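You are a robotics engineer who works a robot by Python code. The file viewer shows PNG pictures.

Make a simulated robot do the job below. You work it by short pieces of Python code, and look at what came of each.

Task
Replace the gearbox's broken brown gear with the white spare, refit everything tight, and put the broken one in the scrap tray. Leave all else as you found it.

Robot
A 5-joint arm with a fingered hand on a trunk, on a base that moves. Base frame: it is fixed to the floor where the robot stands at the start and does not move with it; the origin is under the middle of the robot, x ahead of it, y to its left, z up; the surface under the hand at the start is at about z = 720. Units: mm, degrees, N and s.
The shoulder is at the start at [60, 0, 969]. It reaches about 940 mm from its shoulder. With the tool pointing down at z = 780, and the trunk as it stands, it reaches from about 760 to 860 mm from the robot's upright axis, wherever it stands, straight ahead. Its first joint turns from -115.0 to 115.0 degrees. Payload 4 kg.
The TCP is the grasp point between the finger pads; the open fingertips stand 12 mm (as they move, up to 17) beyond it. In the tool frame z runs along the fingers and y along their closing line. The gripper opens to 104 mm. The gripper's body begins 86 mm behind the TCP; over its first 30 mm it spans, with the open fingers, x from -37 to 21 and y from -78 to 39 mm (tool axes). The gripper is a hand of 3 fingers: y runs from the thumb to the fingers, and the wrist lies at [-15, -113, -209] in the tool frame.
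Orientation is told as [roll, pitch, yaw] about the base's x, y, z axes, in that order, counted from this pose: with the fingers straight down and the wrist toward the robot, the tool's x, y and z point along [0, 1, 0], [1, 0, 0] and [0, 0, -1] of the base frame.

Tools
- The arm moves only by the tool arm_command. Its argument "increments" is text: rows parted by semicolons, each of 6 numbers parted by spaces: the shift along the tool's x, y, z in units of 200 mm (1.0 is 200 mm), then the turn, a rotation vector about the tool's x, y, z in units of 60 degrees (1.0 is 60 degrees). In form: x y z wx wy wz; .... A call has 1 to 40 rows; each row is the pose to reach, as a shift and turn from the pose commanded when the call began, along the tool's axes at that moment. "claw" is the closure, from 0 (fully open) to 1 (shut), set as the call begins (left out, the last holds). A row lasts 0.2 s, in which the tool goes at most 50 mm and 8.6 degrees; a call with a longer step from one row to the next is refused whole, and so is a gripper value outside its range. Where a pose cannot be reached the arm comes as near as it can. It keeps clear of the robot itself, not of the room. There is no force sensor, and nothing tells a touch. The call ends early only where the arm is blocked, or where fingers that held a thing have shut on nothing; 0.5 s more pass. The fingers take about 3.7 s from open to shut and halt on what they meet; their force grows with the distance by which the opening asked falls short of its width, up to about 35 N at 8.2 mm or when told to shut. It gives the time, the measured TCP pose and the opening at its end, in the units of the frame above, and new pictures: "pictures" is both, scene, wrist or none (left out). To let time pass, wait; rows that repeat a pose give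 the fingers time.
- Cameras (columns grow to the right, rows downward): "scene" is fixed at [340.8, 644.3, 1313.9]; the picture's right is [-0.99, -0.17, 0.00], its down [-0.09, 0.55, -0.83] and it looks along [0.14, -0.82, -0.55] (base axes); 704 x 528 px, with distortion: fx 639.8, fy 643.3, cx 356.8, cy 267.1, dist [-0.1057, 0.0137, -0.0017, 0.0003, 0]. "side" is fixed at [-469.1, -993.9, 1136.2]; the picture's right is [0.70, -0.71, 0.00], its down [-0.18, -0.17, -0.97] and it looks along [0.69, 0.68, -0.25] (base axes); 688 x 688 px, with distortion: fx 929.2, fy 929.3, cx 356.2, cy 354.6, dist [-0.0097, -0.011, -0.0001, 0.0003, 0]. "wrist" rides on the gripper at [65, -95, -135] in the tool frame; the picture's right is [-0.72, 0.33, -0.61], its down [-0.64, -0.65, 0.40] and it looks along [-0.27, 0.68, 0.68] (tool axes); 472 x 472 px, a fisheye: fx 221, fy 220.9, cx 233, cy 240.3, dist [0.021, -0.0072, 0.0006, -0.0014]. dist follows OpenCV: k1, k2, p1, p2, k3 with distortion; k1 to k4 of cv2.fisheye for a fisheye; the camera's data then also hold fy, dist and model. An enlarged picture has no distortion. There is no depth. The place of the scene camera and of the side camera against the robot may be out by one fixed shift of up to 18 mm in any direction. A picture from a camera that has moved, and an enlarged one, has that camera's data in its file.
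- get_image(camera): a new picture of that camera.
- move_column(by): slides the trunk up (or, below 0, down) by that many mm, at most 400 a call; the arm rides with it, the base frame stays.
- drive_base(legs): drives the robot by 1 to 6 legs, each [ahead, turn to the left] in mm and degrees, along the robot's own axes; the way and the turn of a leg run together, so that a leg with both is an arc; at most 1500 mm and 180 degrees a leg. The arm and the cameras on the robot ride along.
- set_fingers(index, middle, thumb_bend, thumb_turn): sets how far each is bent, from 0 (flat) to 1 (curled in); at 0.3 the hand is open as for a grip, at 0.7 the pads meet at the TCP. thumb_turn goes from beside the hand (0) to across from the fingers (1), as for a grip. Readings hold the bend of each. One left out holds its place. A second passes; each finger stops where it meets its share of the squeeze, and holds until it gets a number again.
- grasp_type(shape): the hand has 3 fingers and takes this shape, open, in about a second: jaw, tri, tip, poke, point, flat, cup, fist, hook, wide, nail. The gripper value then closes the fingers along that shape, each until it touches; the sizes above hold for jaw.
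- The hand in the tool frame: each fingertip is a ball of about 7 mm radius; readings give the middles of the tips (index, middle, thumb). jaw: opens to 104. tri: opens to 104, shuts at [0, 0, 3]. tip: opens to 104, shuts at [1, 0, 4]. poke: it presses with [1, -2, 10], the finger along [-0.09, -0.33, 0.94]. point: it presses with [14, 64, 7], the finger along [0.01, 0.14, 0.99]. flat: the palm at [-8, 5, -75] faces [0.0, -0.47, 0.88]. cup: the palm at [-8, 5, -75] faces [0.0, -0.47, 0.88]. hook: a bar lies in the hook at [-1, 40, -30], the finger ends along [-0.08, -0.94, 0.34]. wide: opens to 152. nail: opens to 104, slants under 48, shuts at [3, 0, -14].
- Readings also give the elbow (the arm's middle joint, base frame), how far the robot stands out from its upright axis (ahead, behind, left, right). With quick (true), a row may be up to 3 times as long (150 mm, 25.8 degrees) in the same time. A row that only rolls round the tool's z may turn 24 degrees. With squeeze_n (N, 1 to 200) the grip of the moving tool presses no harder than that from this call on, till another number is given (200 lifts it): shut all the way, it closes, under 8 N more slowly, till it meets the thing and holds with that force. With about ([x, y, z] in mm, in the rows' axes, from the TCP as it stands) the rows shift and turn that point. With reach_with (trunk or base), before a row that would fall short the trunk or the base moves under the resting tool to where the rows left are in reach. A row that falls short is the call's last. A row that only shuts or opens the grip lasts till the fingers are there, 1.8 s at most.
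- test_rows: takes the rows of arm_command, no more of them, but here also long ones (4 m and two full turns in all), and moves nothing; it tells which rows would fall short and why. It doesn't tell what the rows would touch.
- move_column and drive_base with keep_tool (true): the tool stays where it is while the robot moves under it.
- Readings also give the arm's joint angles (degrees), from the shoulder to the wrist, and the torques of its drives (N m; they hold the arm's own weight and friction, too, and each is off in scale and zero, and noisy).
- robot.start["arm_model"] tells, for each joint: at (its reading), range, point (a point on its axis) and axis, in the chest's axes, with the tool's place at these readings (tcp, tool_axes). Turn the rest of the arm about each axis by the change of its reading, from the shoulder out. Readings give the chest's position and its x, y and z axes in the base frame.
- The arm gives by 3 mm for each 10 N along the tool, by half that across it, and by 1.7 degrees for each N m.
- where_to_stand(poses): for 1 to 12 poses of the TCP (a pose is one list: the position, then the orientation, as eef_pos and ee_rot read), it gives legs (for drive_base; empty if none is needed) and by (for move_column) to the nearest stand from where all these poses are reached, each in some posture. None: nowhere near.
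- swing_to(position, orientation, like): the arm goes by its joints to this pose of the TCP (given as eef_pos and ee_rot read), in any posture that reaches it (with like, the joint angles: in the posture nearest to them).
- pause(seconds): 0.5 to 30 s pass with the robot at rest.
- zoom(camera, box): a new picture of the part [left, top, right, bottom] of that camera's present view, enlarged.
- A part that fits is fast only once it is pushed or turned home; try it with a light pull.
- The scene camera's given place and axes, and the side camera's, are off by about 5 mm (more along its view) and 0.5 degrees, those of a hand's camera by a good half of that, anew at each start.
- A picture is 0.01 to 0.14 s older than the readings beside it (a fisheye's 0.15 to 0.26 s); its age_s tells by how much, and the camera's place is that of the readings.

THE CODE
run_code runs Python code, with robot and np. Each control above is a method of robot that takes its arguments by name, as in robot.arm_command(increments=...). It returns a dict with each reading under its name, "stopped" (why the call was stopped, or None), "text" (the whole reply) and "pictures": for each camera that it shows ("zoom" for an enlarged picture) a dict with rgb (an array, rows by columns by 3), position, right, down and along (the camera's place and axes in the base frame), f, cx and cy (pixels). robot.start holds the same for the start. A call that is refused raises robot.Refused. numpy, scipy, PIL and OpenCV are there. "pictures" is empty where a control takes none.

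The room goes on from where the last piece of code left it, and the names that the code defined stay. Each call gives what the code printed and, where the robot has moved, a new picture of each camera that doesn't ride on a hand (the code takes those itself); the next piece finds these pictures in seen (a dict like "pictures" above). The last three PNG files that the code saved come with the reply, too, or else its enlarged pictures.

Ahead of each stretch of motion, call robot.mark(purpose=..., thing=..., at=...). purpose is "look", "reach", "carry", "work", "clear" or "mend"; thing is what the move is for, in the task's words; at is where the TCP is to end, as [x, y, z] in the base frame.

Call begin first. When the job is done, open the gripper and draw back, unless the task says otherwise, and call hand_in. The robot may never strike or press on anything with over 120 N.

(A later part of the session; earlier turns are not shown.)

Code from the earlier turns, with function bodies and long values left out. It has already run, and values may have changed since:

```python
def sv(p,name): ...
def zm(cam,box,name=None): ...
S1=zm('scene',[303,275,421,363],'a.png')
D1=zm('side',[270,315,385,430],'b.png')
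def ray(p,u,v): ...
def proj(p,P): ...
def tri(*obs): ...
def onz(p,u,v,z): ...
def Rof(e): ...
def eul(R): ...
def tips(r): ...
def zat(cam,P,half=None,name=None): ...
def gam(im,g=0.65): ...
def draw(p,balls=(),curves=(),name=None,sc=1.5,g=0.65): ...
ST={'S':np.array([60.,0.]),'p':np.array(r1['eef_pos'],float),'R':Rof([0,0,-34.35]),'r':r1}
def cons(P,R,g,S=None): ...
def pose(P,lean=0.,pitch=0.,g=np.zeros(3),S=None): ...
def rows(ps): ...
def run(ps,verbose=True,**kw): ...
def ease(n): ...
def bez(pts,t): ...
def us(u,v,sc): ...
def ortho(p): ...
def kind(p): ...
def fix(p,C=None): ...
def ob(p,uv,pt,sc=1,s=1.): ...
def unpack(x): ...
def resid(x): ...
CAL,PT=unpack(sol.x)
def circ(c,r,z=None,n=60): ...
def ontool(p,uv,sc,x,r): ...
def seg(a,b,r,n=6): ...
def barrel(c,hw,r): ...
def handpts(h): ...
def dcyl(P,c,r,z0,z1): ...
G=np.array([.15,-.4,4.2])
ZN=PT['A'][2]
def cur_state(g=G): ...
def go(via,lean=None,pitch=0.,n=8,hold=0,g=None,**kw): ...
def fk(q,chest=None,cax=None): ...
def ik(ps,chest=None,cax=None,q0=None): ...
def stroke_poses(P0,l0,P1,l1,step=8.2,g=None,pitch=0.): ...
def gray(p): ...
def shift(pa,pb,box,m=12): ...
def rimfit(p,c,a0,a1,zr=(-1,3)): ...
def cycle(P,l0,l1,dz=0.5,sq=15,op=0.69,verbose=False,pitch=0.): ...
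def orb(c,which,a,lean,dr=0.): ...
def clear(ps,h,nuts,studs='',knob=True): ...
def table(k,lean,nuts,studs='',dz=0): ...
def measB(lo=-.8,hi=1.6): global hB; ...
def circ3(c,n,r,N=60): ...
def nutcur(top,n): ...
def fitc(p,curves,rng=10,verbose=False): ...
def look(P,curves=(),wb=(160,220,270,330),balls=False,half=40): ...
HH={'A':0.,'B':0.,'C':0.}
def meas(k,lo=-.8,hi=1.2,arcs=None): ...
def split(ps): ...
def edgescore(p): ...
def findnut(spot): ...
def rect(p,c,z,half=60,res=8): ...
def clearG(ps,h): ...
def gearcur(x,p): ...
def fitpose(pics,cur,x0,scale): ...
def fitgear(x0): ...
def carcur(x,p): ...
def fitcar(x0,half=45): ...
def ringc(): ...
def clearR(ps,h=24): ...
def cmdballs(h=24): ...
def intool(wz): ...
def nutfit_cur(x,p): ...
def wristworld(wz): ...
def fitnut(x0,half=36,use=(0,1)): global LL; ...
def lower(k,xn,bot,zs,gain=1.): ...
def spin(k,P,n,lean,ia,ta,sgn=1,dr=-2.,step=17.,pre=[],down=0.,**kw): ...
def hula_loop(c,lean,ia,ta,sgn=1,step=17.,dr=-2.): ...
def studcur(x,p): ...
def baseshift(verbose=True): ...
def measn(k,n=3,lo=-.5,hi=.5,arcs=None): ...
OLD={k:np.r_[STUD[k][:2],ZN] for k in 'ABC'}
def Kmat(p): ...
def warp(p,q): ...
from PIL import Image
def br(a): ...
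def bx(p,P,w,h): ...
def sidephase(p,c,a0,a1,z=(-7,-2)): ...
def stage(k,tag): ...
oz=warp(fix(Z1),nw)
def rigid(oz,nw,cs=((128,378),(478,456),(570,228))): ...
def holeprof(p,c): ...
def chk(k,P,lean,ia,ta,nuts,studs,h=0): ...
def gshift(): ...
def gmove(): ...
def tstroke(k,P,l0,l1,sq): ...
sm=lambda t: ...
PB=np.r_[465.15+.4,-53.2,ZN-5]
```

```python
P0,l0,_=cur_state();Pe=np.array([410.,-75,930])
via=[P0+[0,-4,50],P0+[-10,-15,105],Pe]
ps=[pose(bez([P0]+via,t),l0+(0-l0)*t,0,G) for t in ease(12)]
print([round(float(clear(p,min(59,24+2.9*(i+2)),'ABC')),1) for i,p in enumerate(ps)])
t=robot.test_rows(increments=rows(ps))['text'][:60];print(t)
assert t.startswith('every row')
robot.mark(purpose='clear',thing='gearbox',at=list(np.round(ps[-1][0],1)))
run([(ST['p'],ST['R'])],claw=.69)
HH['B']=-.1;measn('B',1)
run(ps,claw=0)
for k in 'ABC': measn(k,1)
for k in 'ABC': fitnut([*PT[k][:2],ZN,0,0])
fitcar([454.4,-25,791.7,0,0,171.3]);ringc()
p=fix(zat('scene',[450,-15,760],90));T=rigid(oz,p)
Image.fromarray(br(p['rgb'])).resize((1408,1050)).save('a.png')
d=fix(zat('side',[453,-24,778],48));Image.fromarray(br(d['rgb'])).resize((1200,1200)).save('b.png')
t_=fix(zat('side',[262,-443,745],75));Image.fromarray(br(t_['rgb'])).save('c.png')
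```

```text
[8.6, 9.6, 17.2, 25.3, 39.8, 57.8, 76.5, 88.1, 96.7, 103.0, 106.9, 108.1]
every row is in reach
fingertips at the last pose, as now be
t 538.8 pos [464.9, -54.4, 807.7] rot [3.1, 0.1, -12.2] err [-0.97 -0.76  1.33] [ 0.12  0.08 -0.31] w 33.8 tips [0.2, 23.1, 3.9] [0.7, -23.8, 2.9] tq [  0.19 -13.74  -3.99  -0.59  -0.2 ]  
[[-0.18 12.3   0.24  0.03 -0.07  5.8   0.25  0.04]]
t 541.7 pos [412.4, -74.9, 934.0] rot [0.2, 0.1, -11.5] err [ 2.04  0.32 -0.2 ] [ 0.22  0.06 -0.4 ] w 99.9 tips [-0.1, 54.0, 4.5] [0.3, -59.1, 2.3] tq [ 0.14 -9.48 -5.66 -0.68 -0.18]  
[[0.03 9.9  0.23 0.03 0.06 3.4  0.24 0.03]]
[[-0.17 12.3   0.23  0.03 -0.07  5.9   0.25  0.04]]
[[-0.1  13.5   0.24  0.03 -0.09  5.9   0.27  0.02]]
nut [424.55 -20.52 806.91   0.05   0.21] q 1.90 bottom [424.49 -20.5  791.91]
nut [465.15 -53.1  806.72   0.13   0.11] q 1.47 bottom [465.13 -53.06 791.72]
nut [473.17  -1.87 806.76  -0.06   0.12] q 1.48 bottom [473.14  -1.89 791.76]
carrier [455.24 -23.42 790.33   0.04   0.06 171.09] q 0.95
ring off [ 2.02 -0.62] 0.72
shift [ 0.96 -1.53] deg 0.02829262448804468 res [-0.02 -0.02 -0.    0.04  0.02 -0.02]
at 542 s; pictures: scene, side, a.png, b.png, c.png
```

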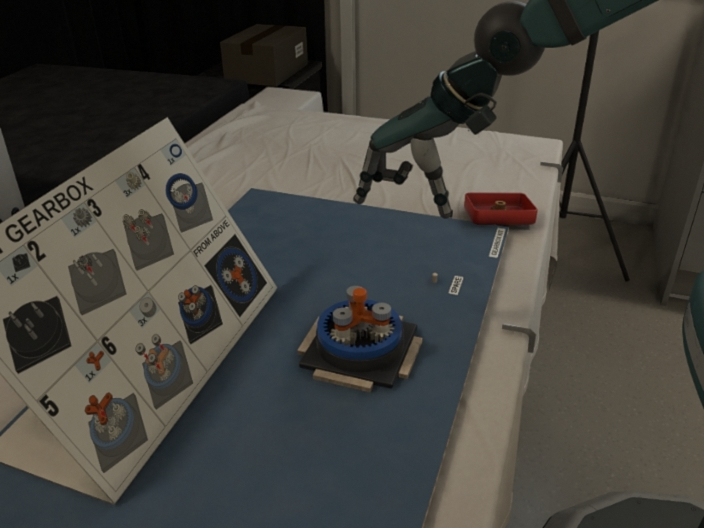

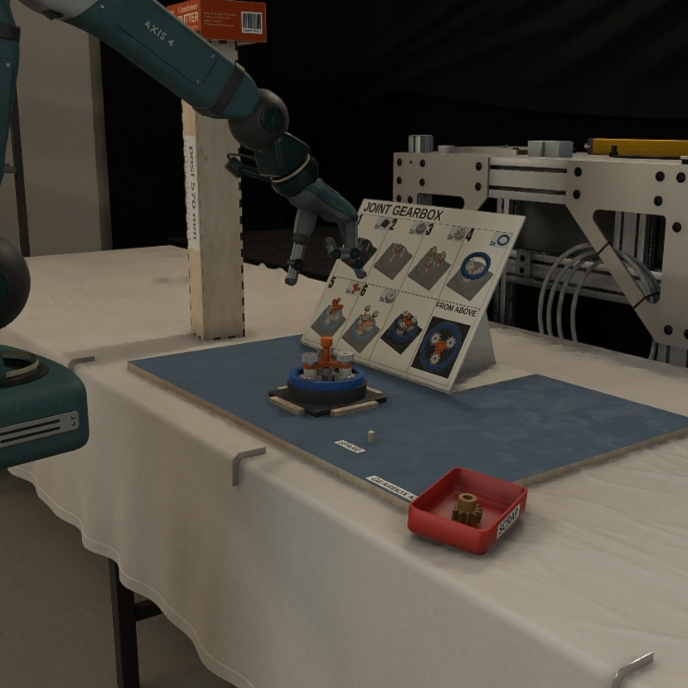

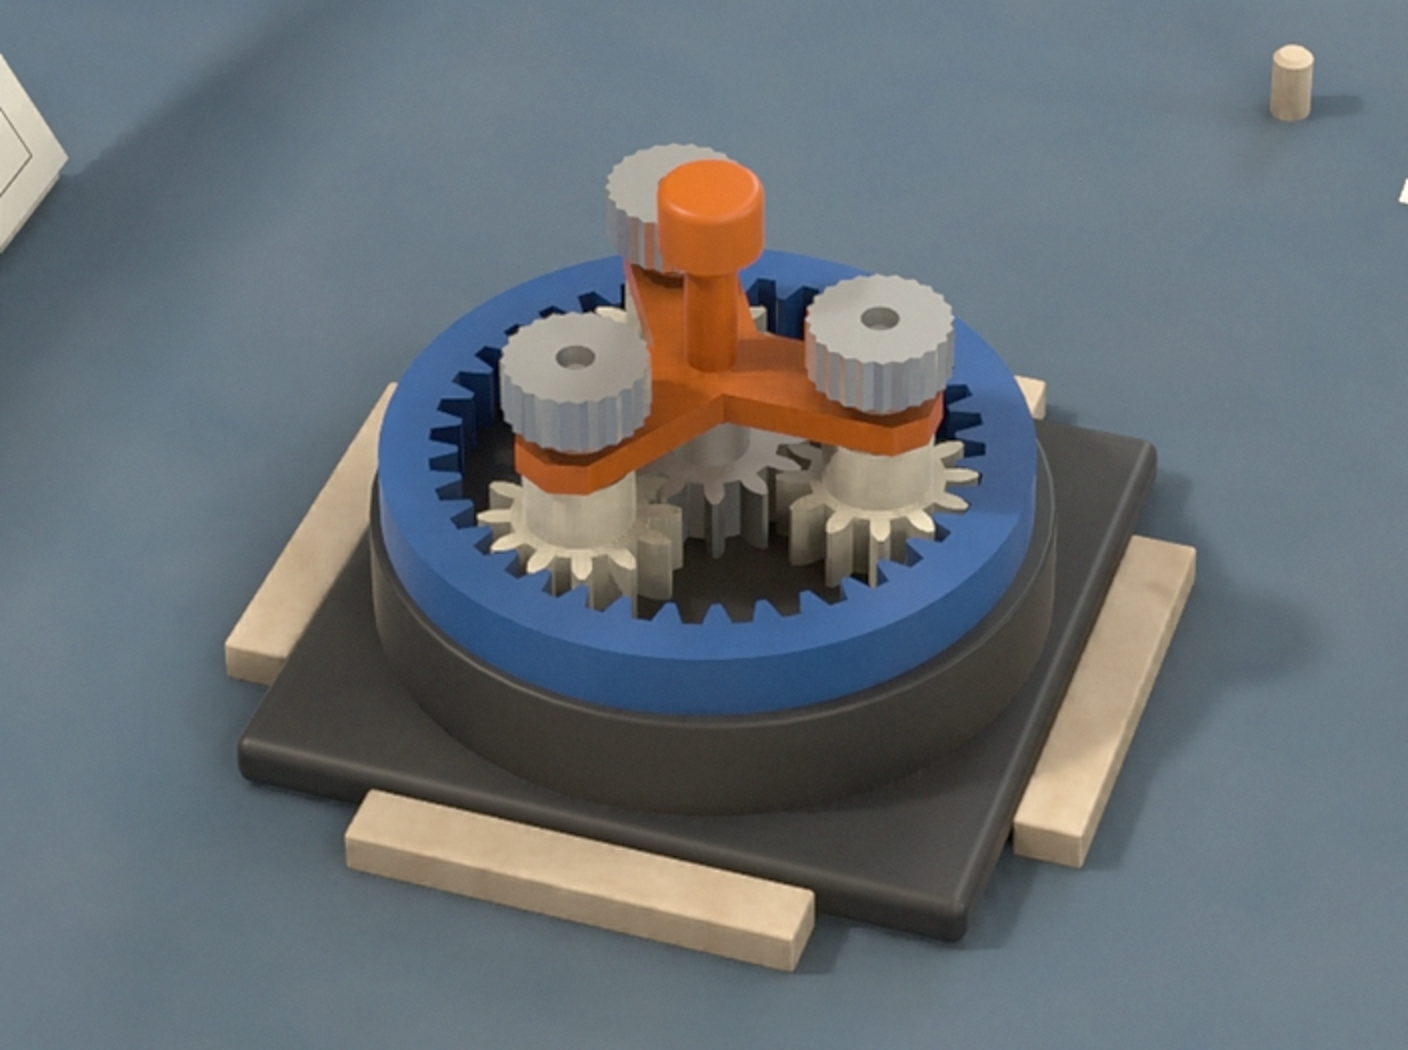

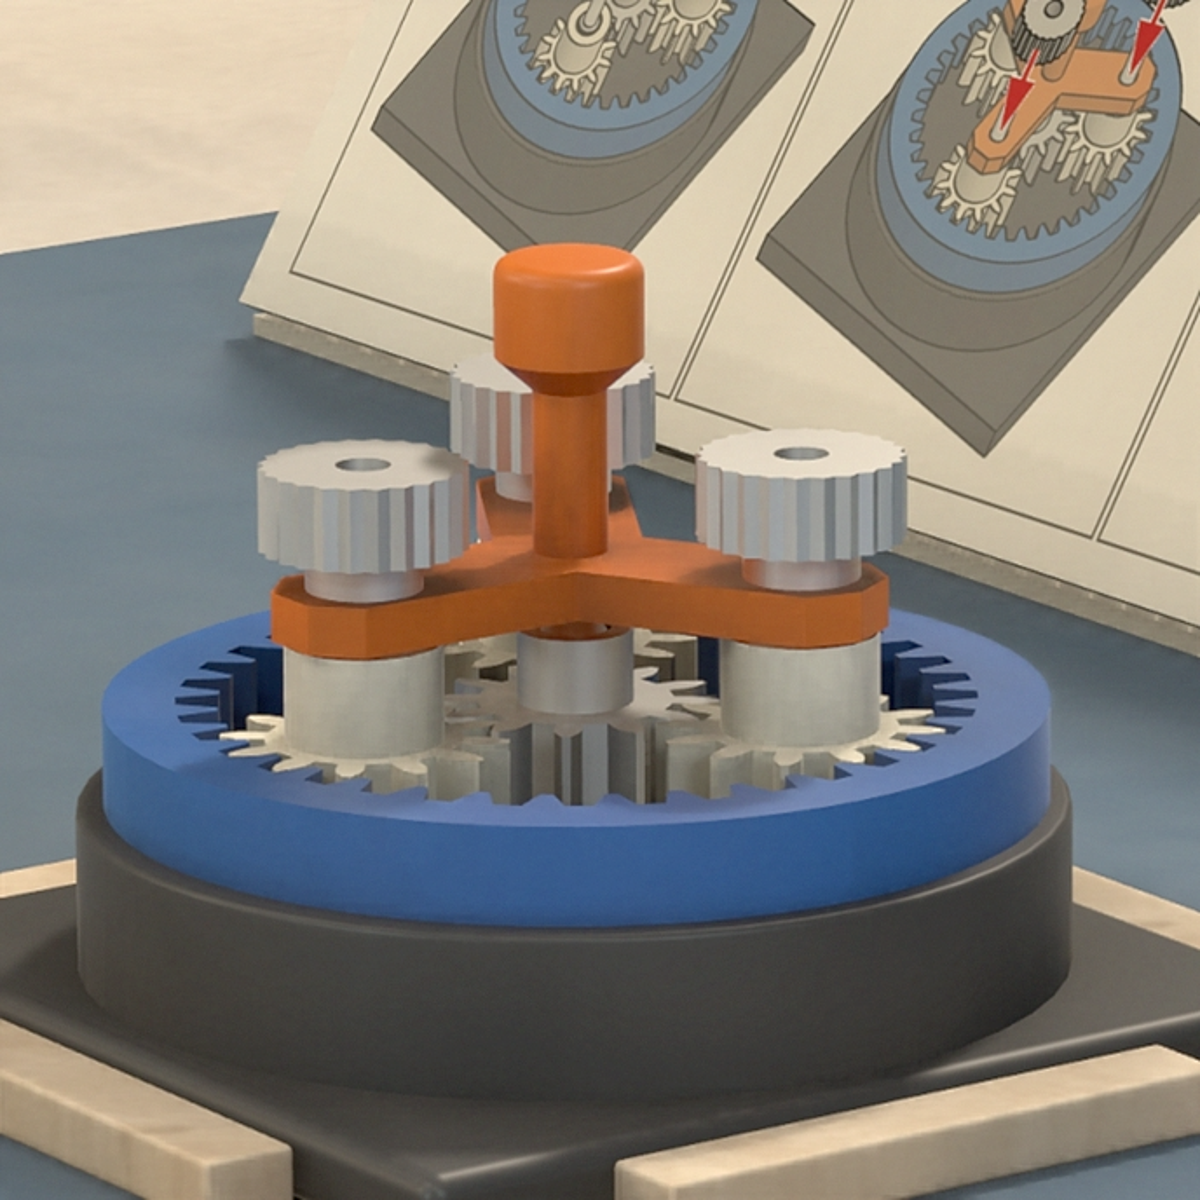

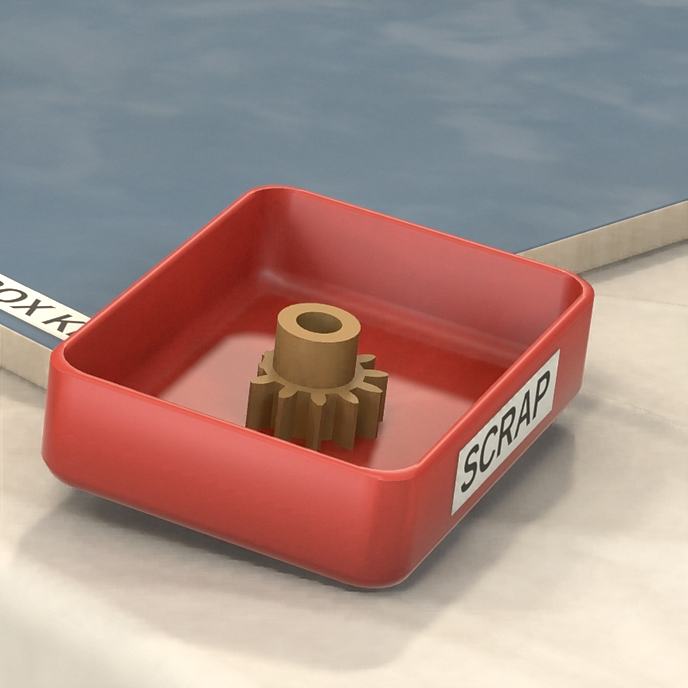

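```python
s0,d0=fix(S1),fix(D1)
s1=fix(zat('scene',[445,-24,785],58));d1_=fix(zat('side',[453,-24,778],57))
for k in 'ABC':
    a,_=fitpose((s0,d0),nutfit_cur,[*OLD[k],0,0],[.7,.7,.7,1.5,1.5]);b,_=fitpose((s1,d1_),nutfit_cur,[*PT[k],0,0],[.7,.7,.7,1.5,1.5]);print(k,'start',a,'now',b,'diff',b[:3]-a[:3])
def rc(x,p):
    v=p['position']-np.array(x[:3]);a=np.arctan2(v[1],v[0])+np.radians(np.linspace(-115,115,120));return [np.c_[x[0]+57*np.cos(a),x[1]+57*np.sin(a),np.full_like(a,x[2])]]
a,_=fitpose((s0,d0),rc,[453.07,-23.85,773.3],[.7,.7,.5]);b,_=fitpose((s1,d1_),rc,[455,-24.5,773.3],[.7,.7,.5]);print('ring',a,b,b-a)
print([holeprof(s0,OLD[k])[2] for k in 'AC'],[holeprof(s1,PT[k])[2] for k in 'AC'])
for c,nm in (('scene','a.png'),('side','b.png')):
    if c in robot.start['pictures']:
        Image.fromarray(br(np.hstack([robot.start['pictures'][c]['rgb'],seen[c]['rgb']]))).save(nm)
Image.fromarray(br(np.hstack([warp(d0,d1_)['rgb'],d1_['rgb']]))).save('c.png')
```

```text
A start [423.63 -18.97 806.99   0.07  -0.08] now [424.64 -20.47 806.87   0.08   0.03] diff [ 1.01 -1.49 -0.12]
B start [464.17 -51.57 806.8   -0.14  -0.18] now [465.13 -53.18 806.72  -0.07  -0.15] diff [ 0.97 -1.61 -0.09]
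C start [472.22  -0.22 806.88   0.33  -0.13] now [473.22  -1.81 806.75   0.03   0.01] diff [ 1.   -1.58 -0.14]
ring [453.27 -23.52 773.32] [455.17 -24.6  773.18] [ 1.9  -1.08 -0.14]
[np.float64(3.92), np.float64(4.0)] [np.float64(3.98), np.float64(3.98)]
at 542 s; pictures: a.png, b.png, c.png
```

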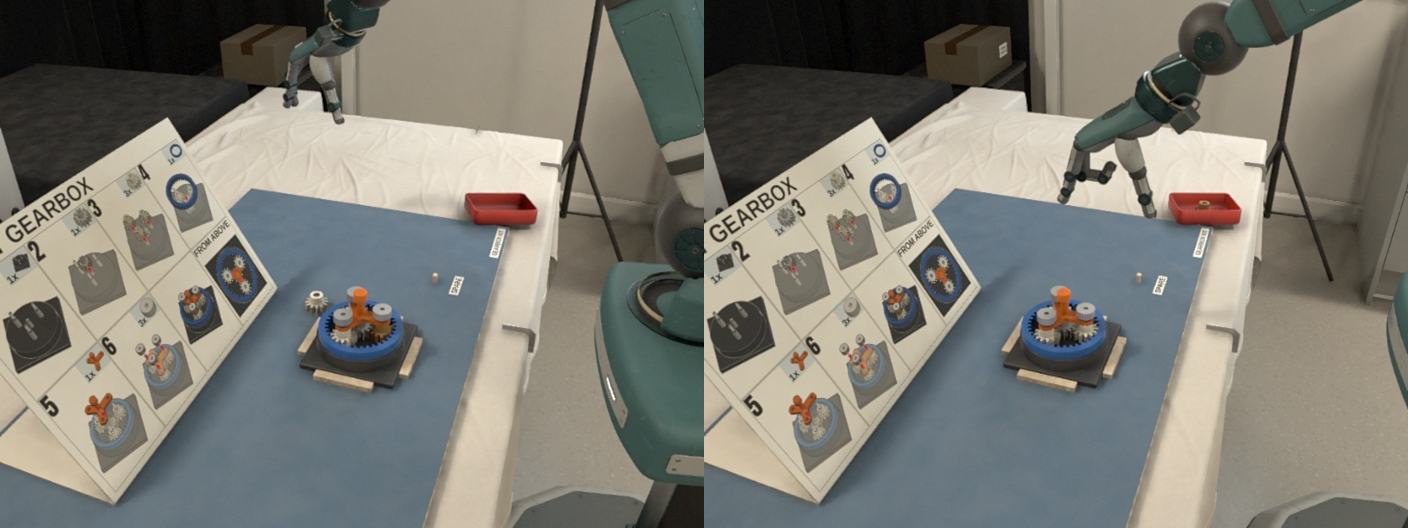

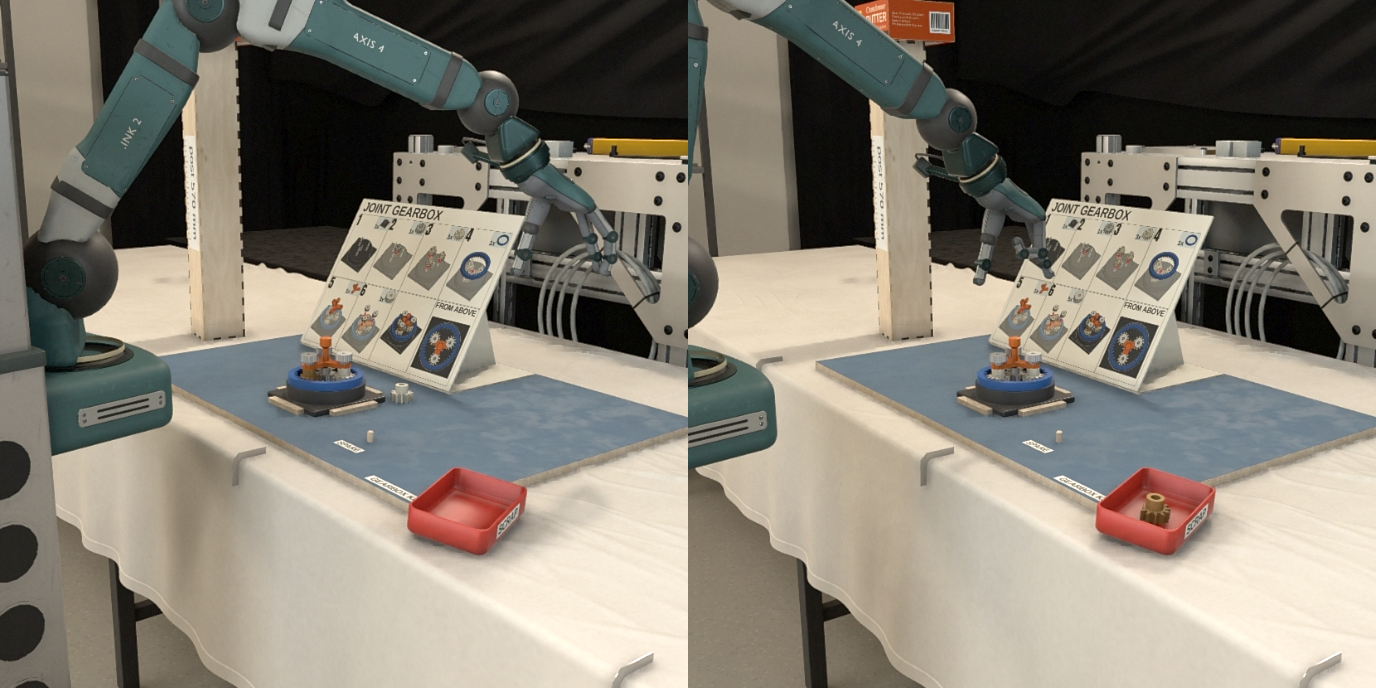

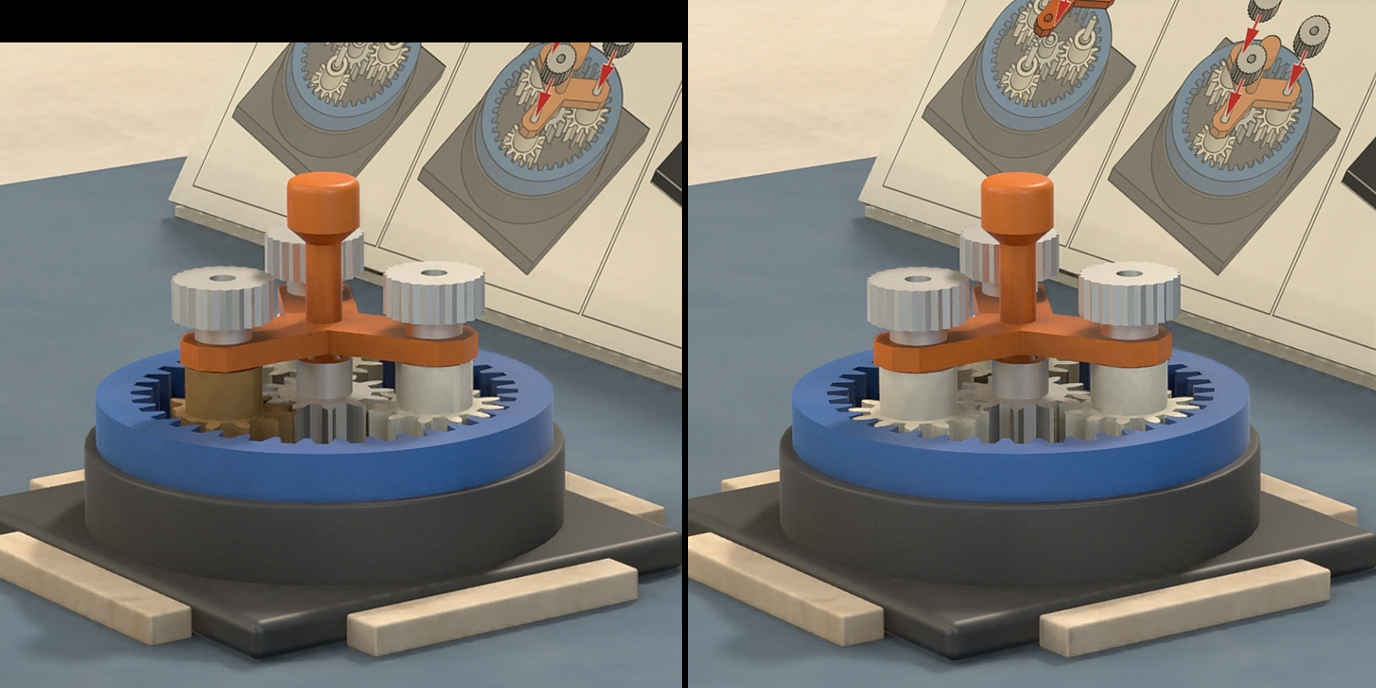

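Request:
hand_in()

```text
Handed in.
```

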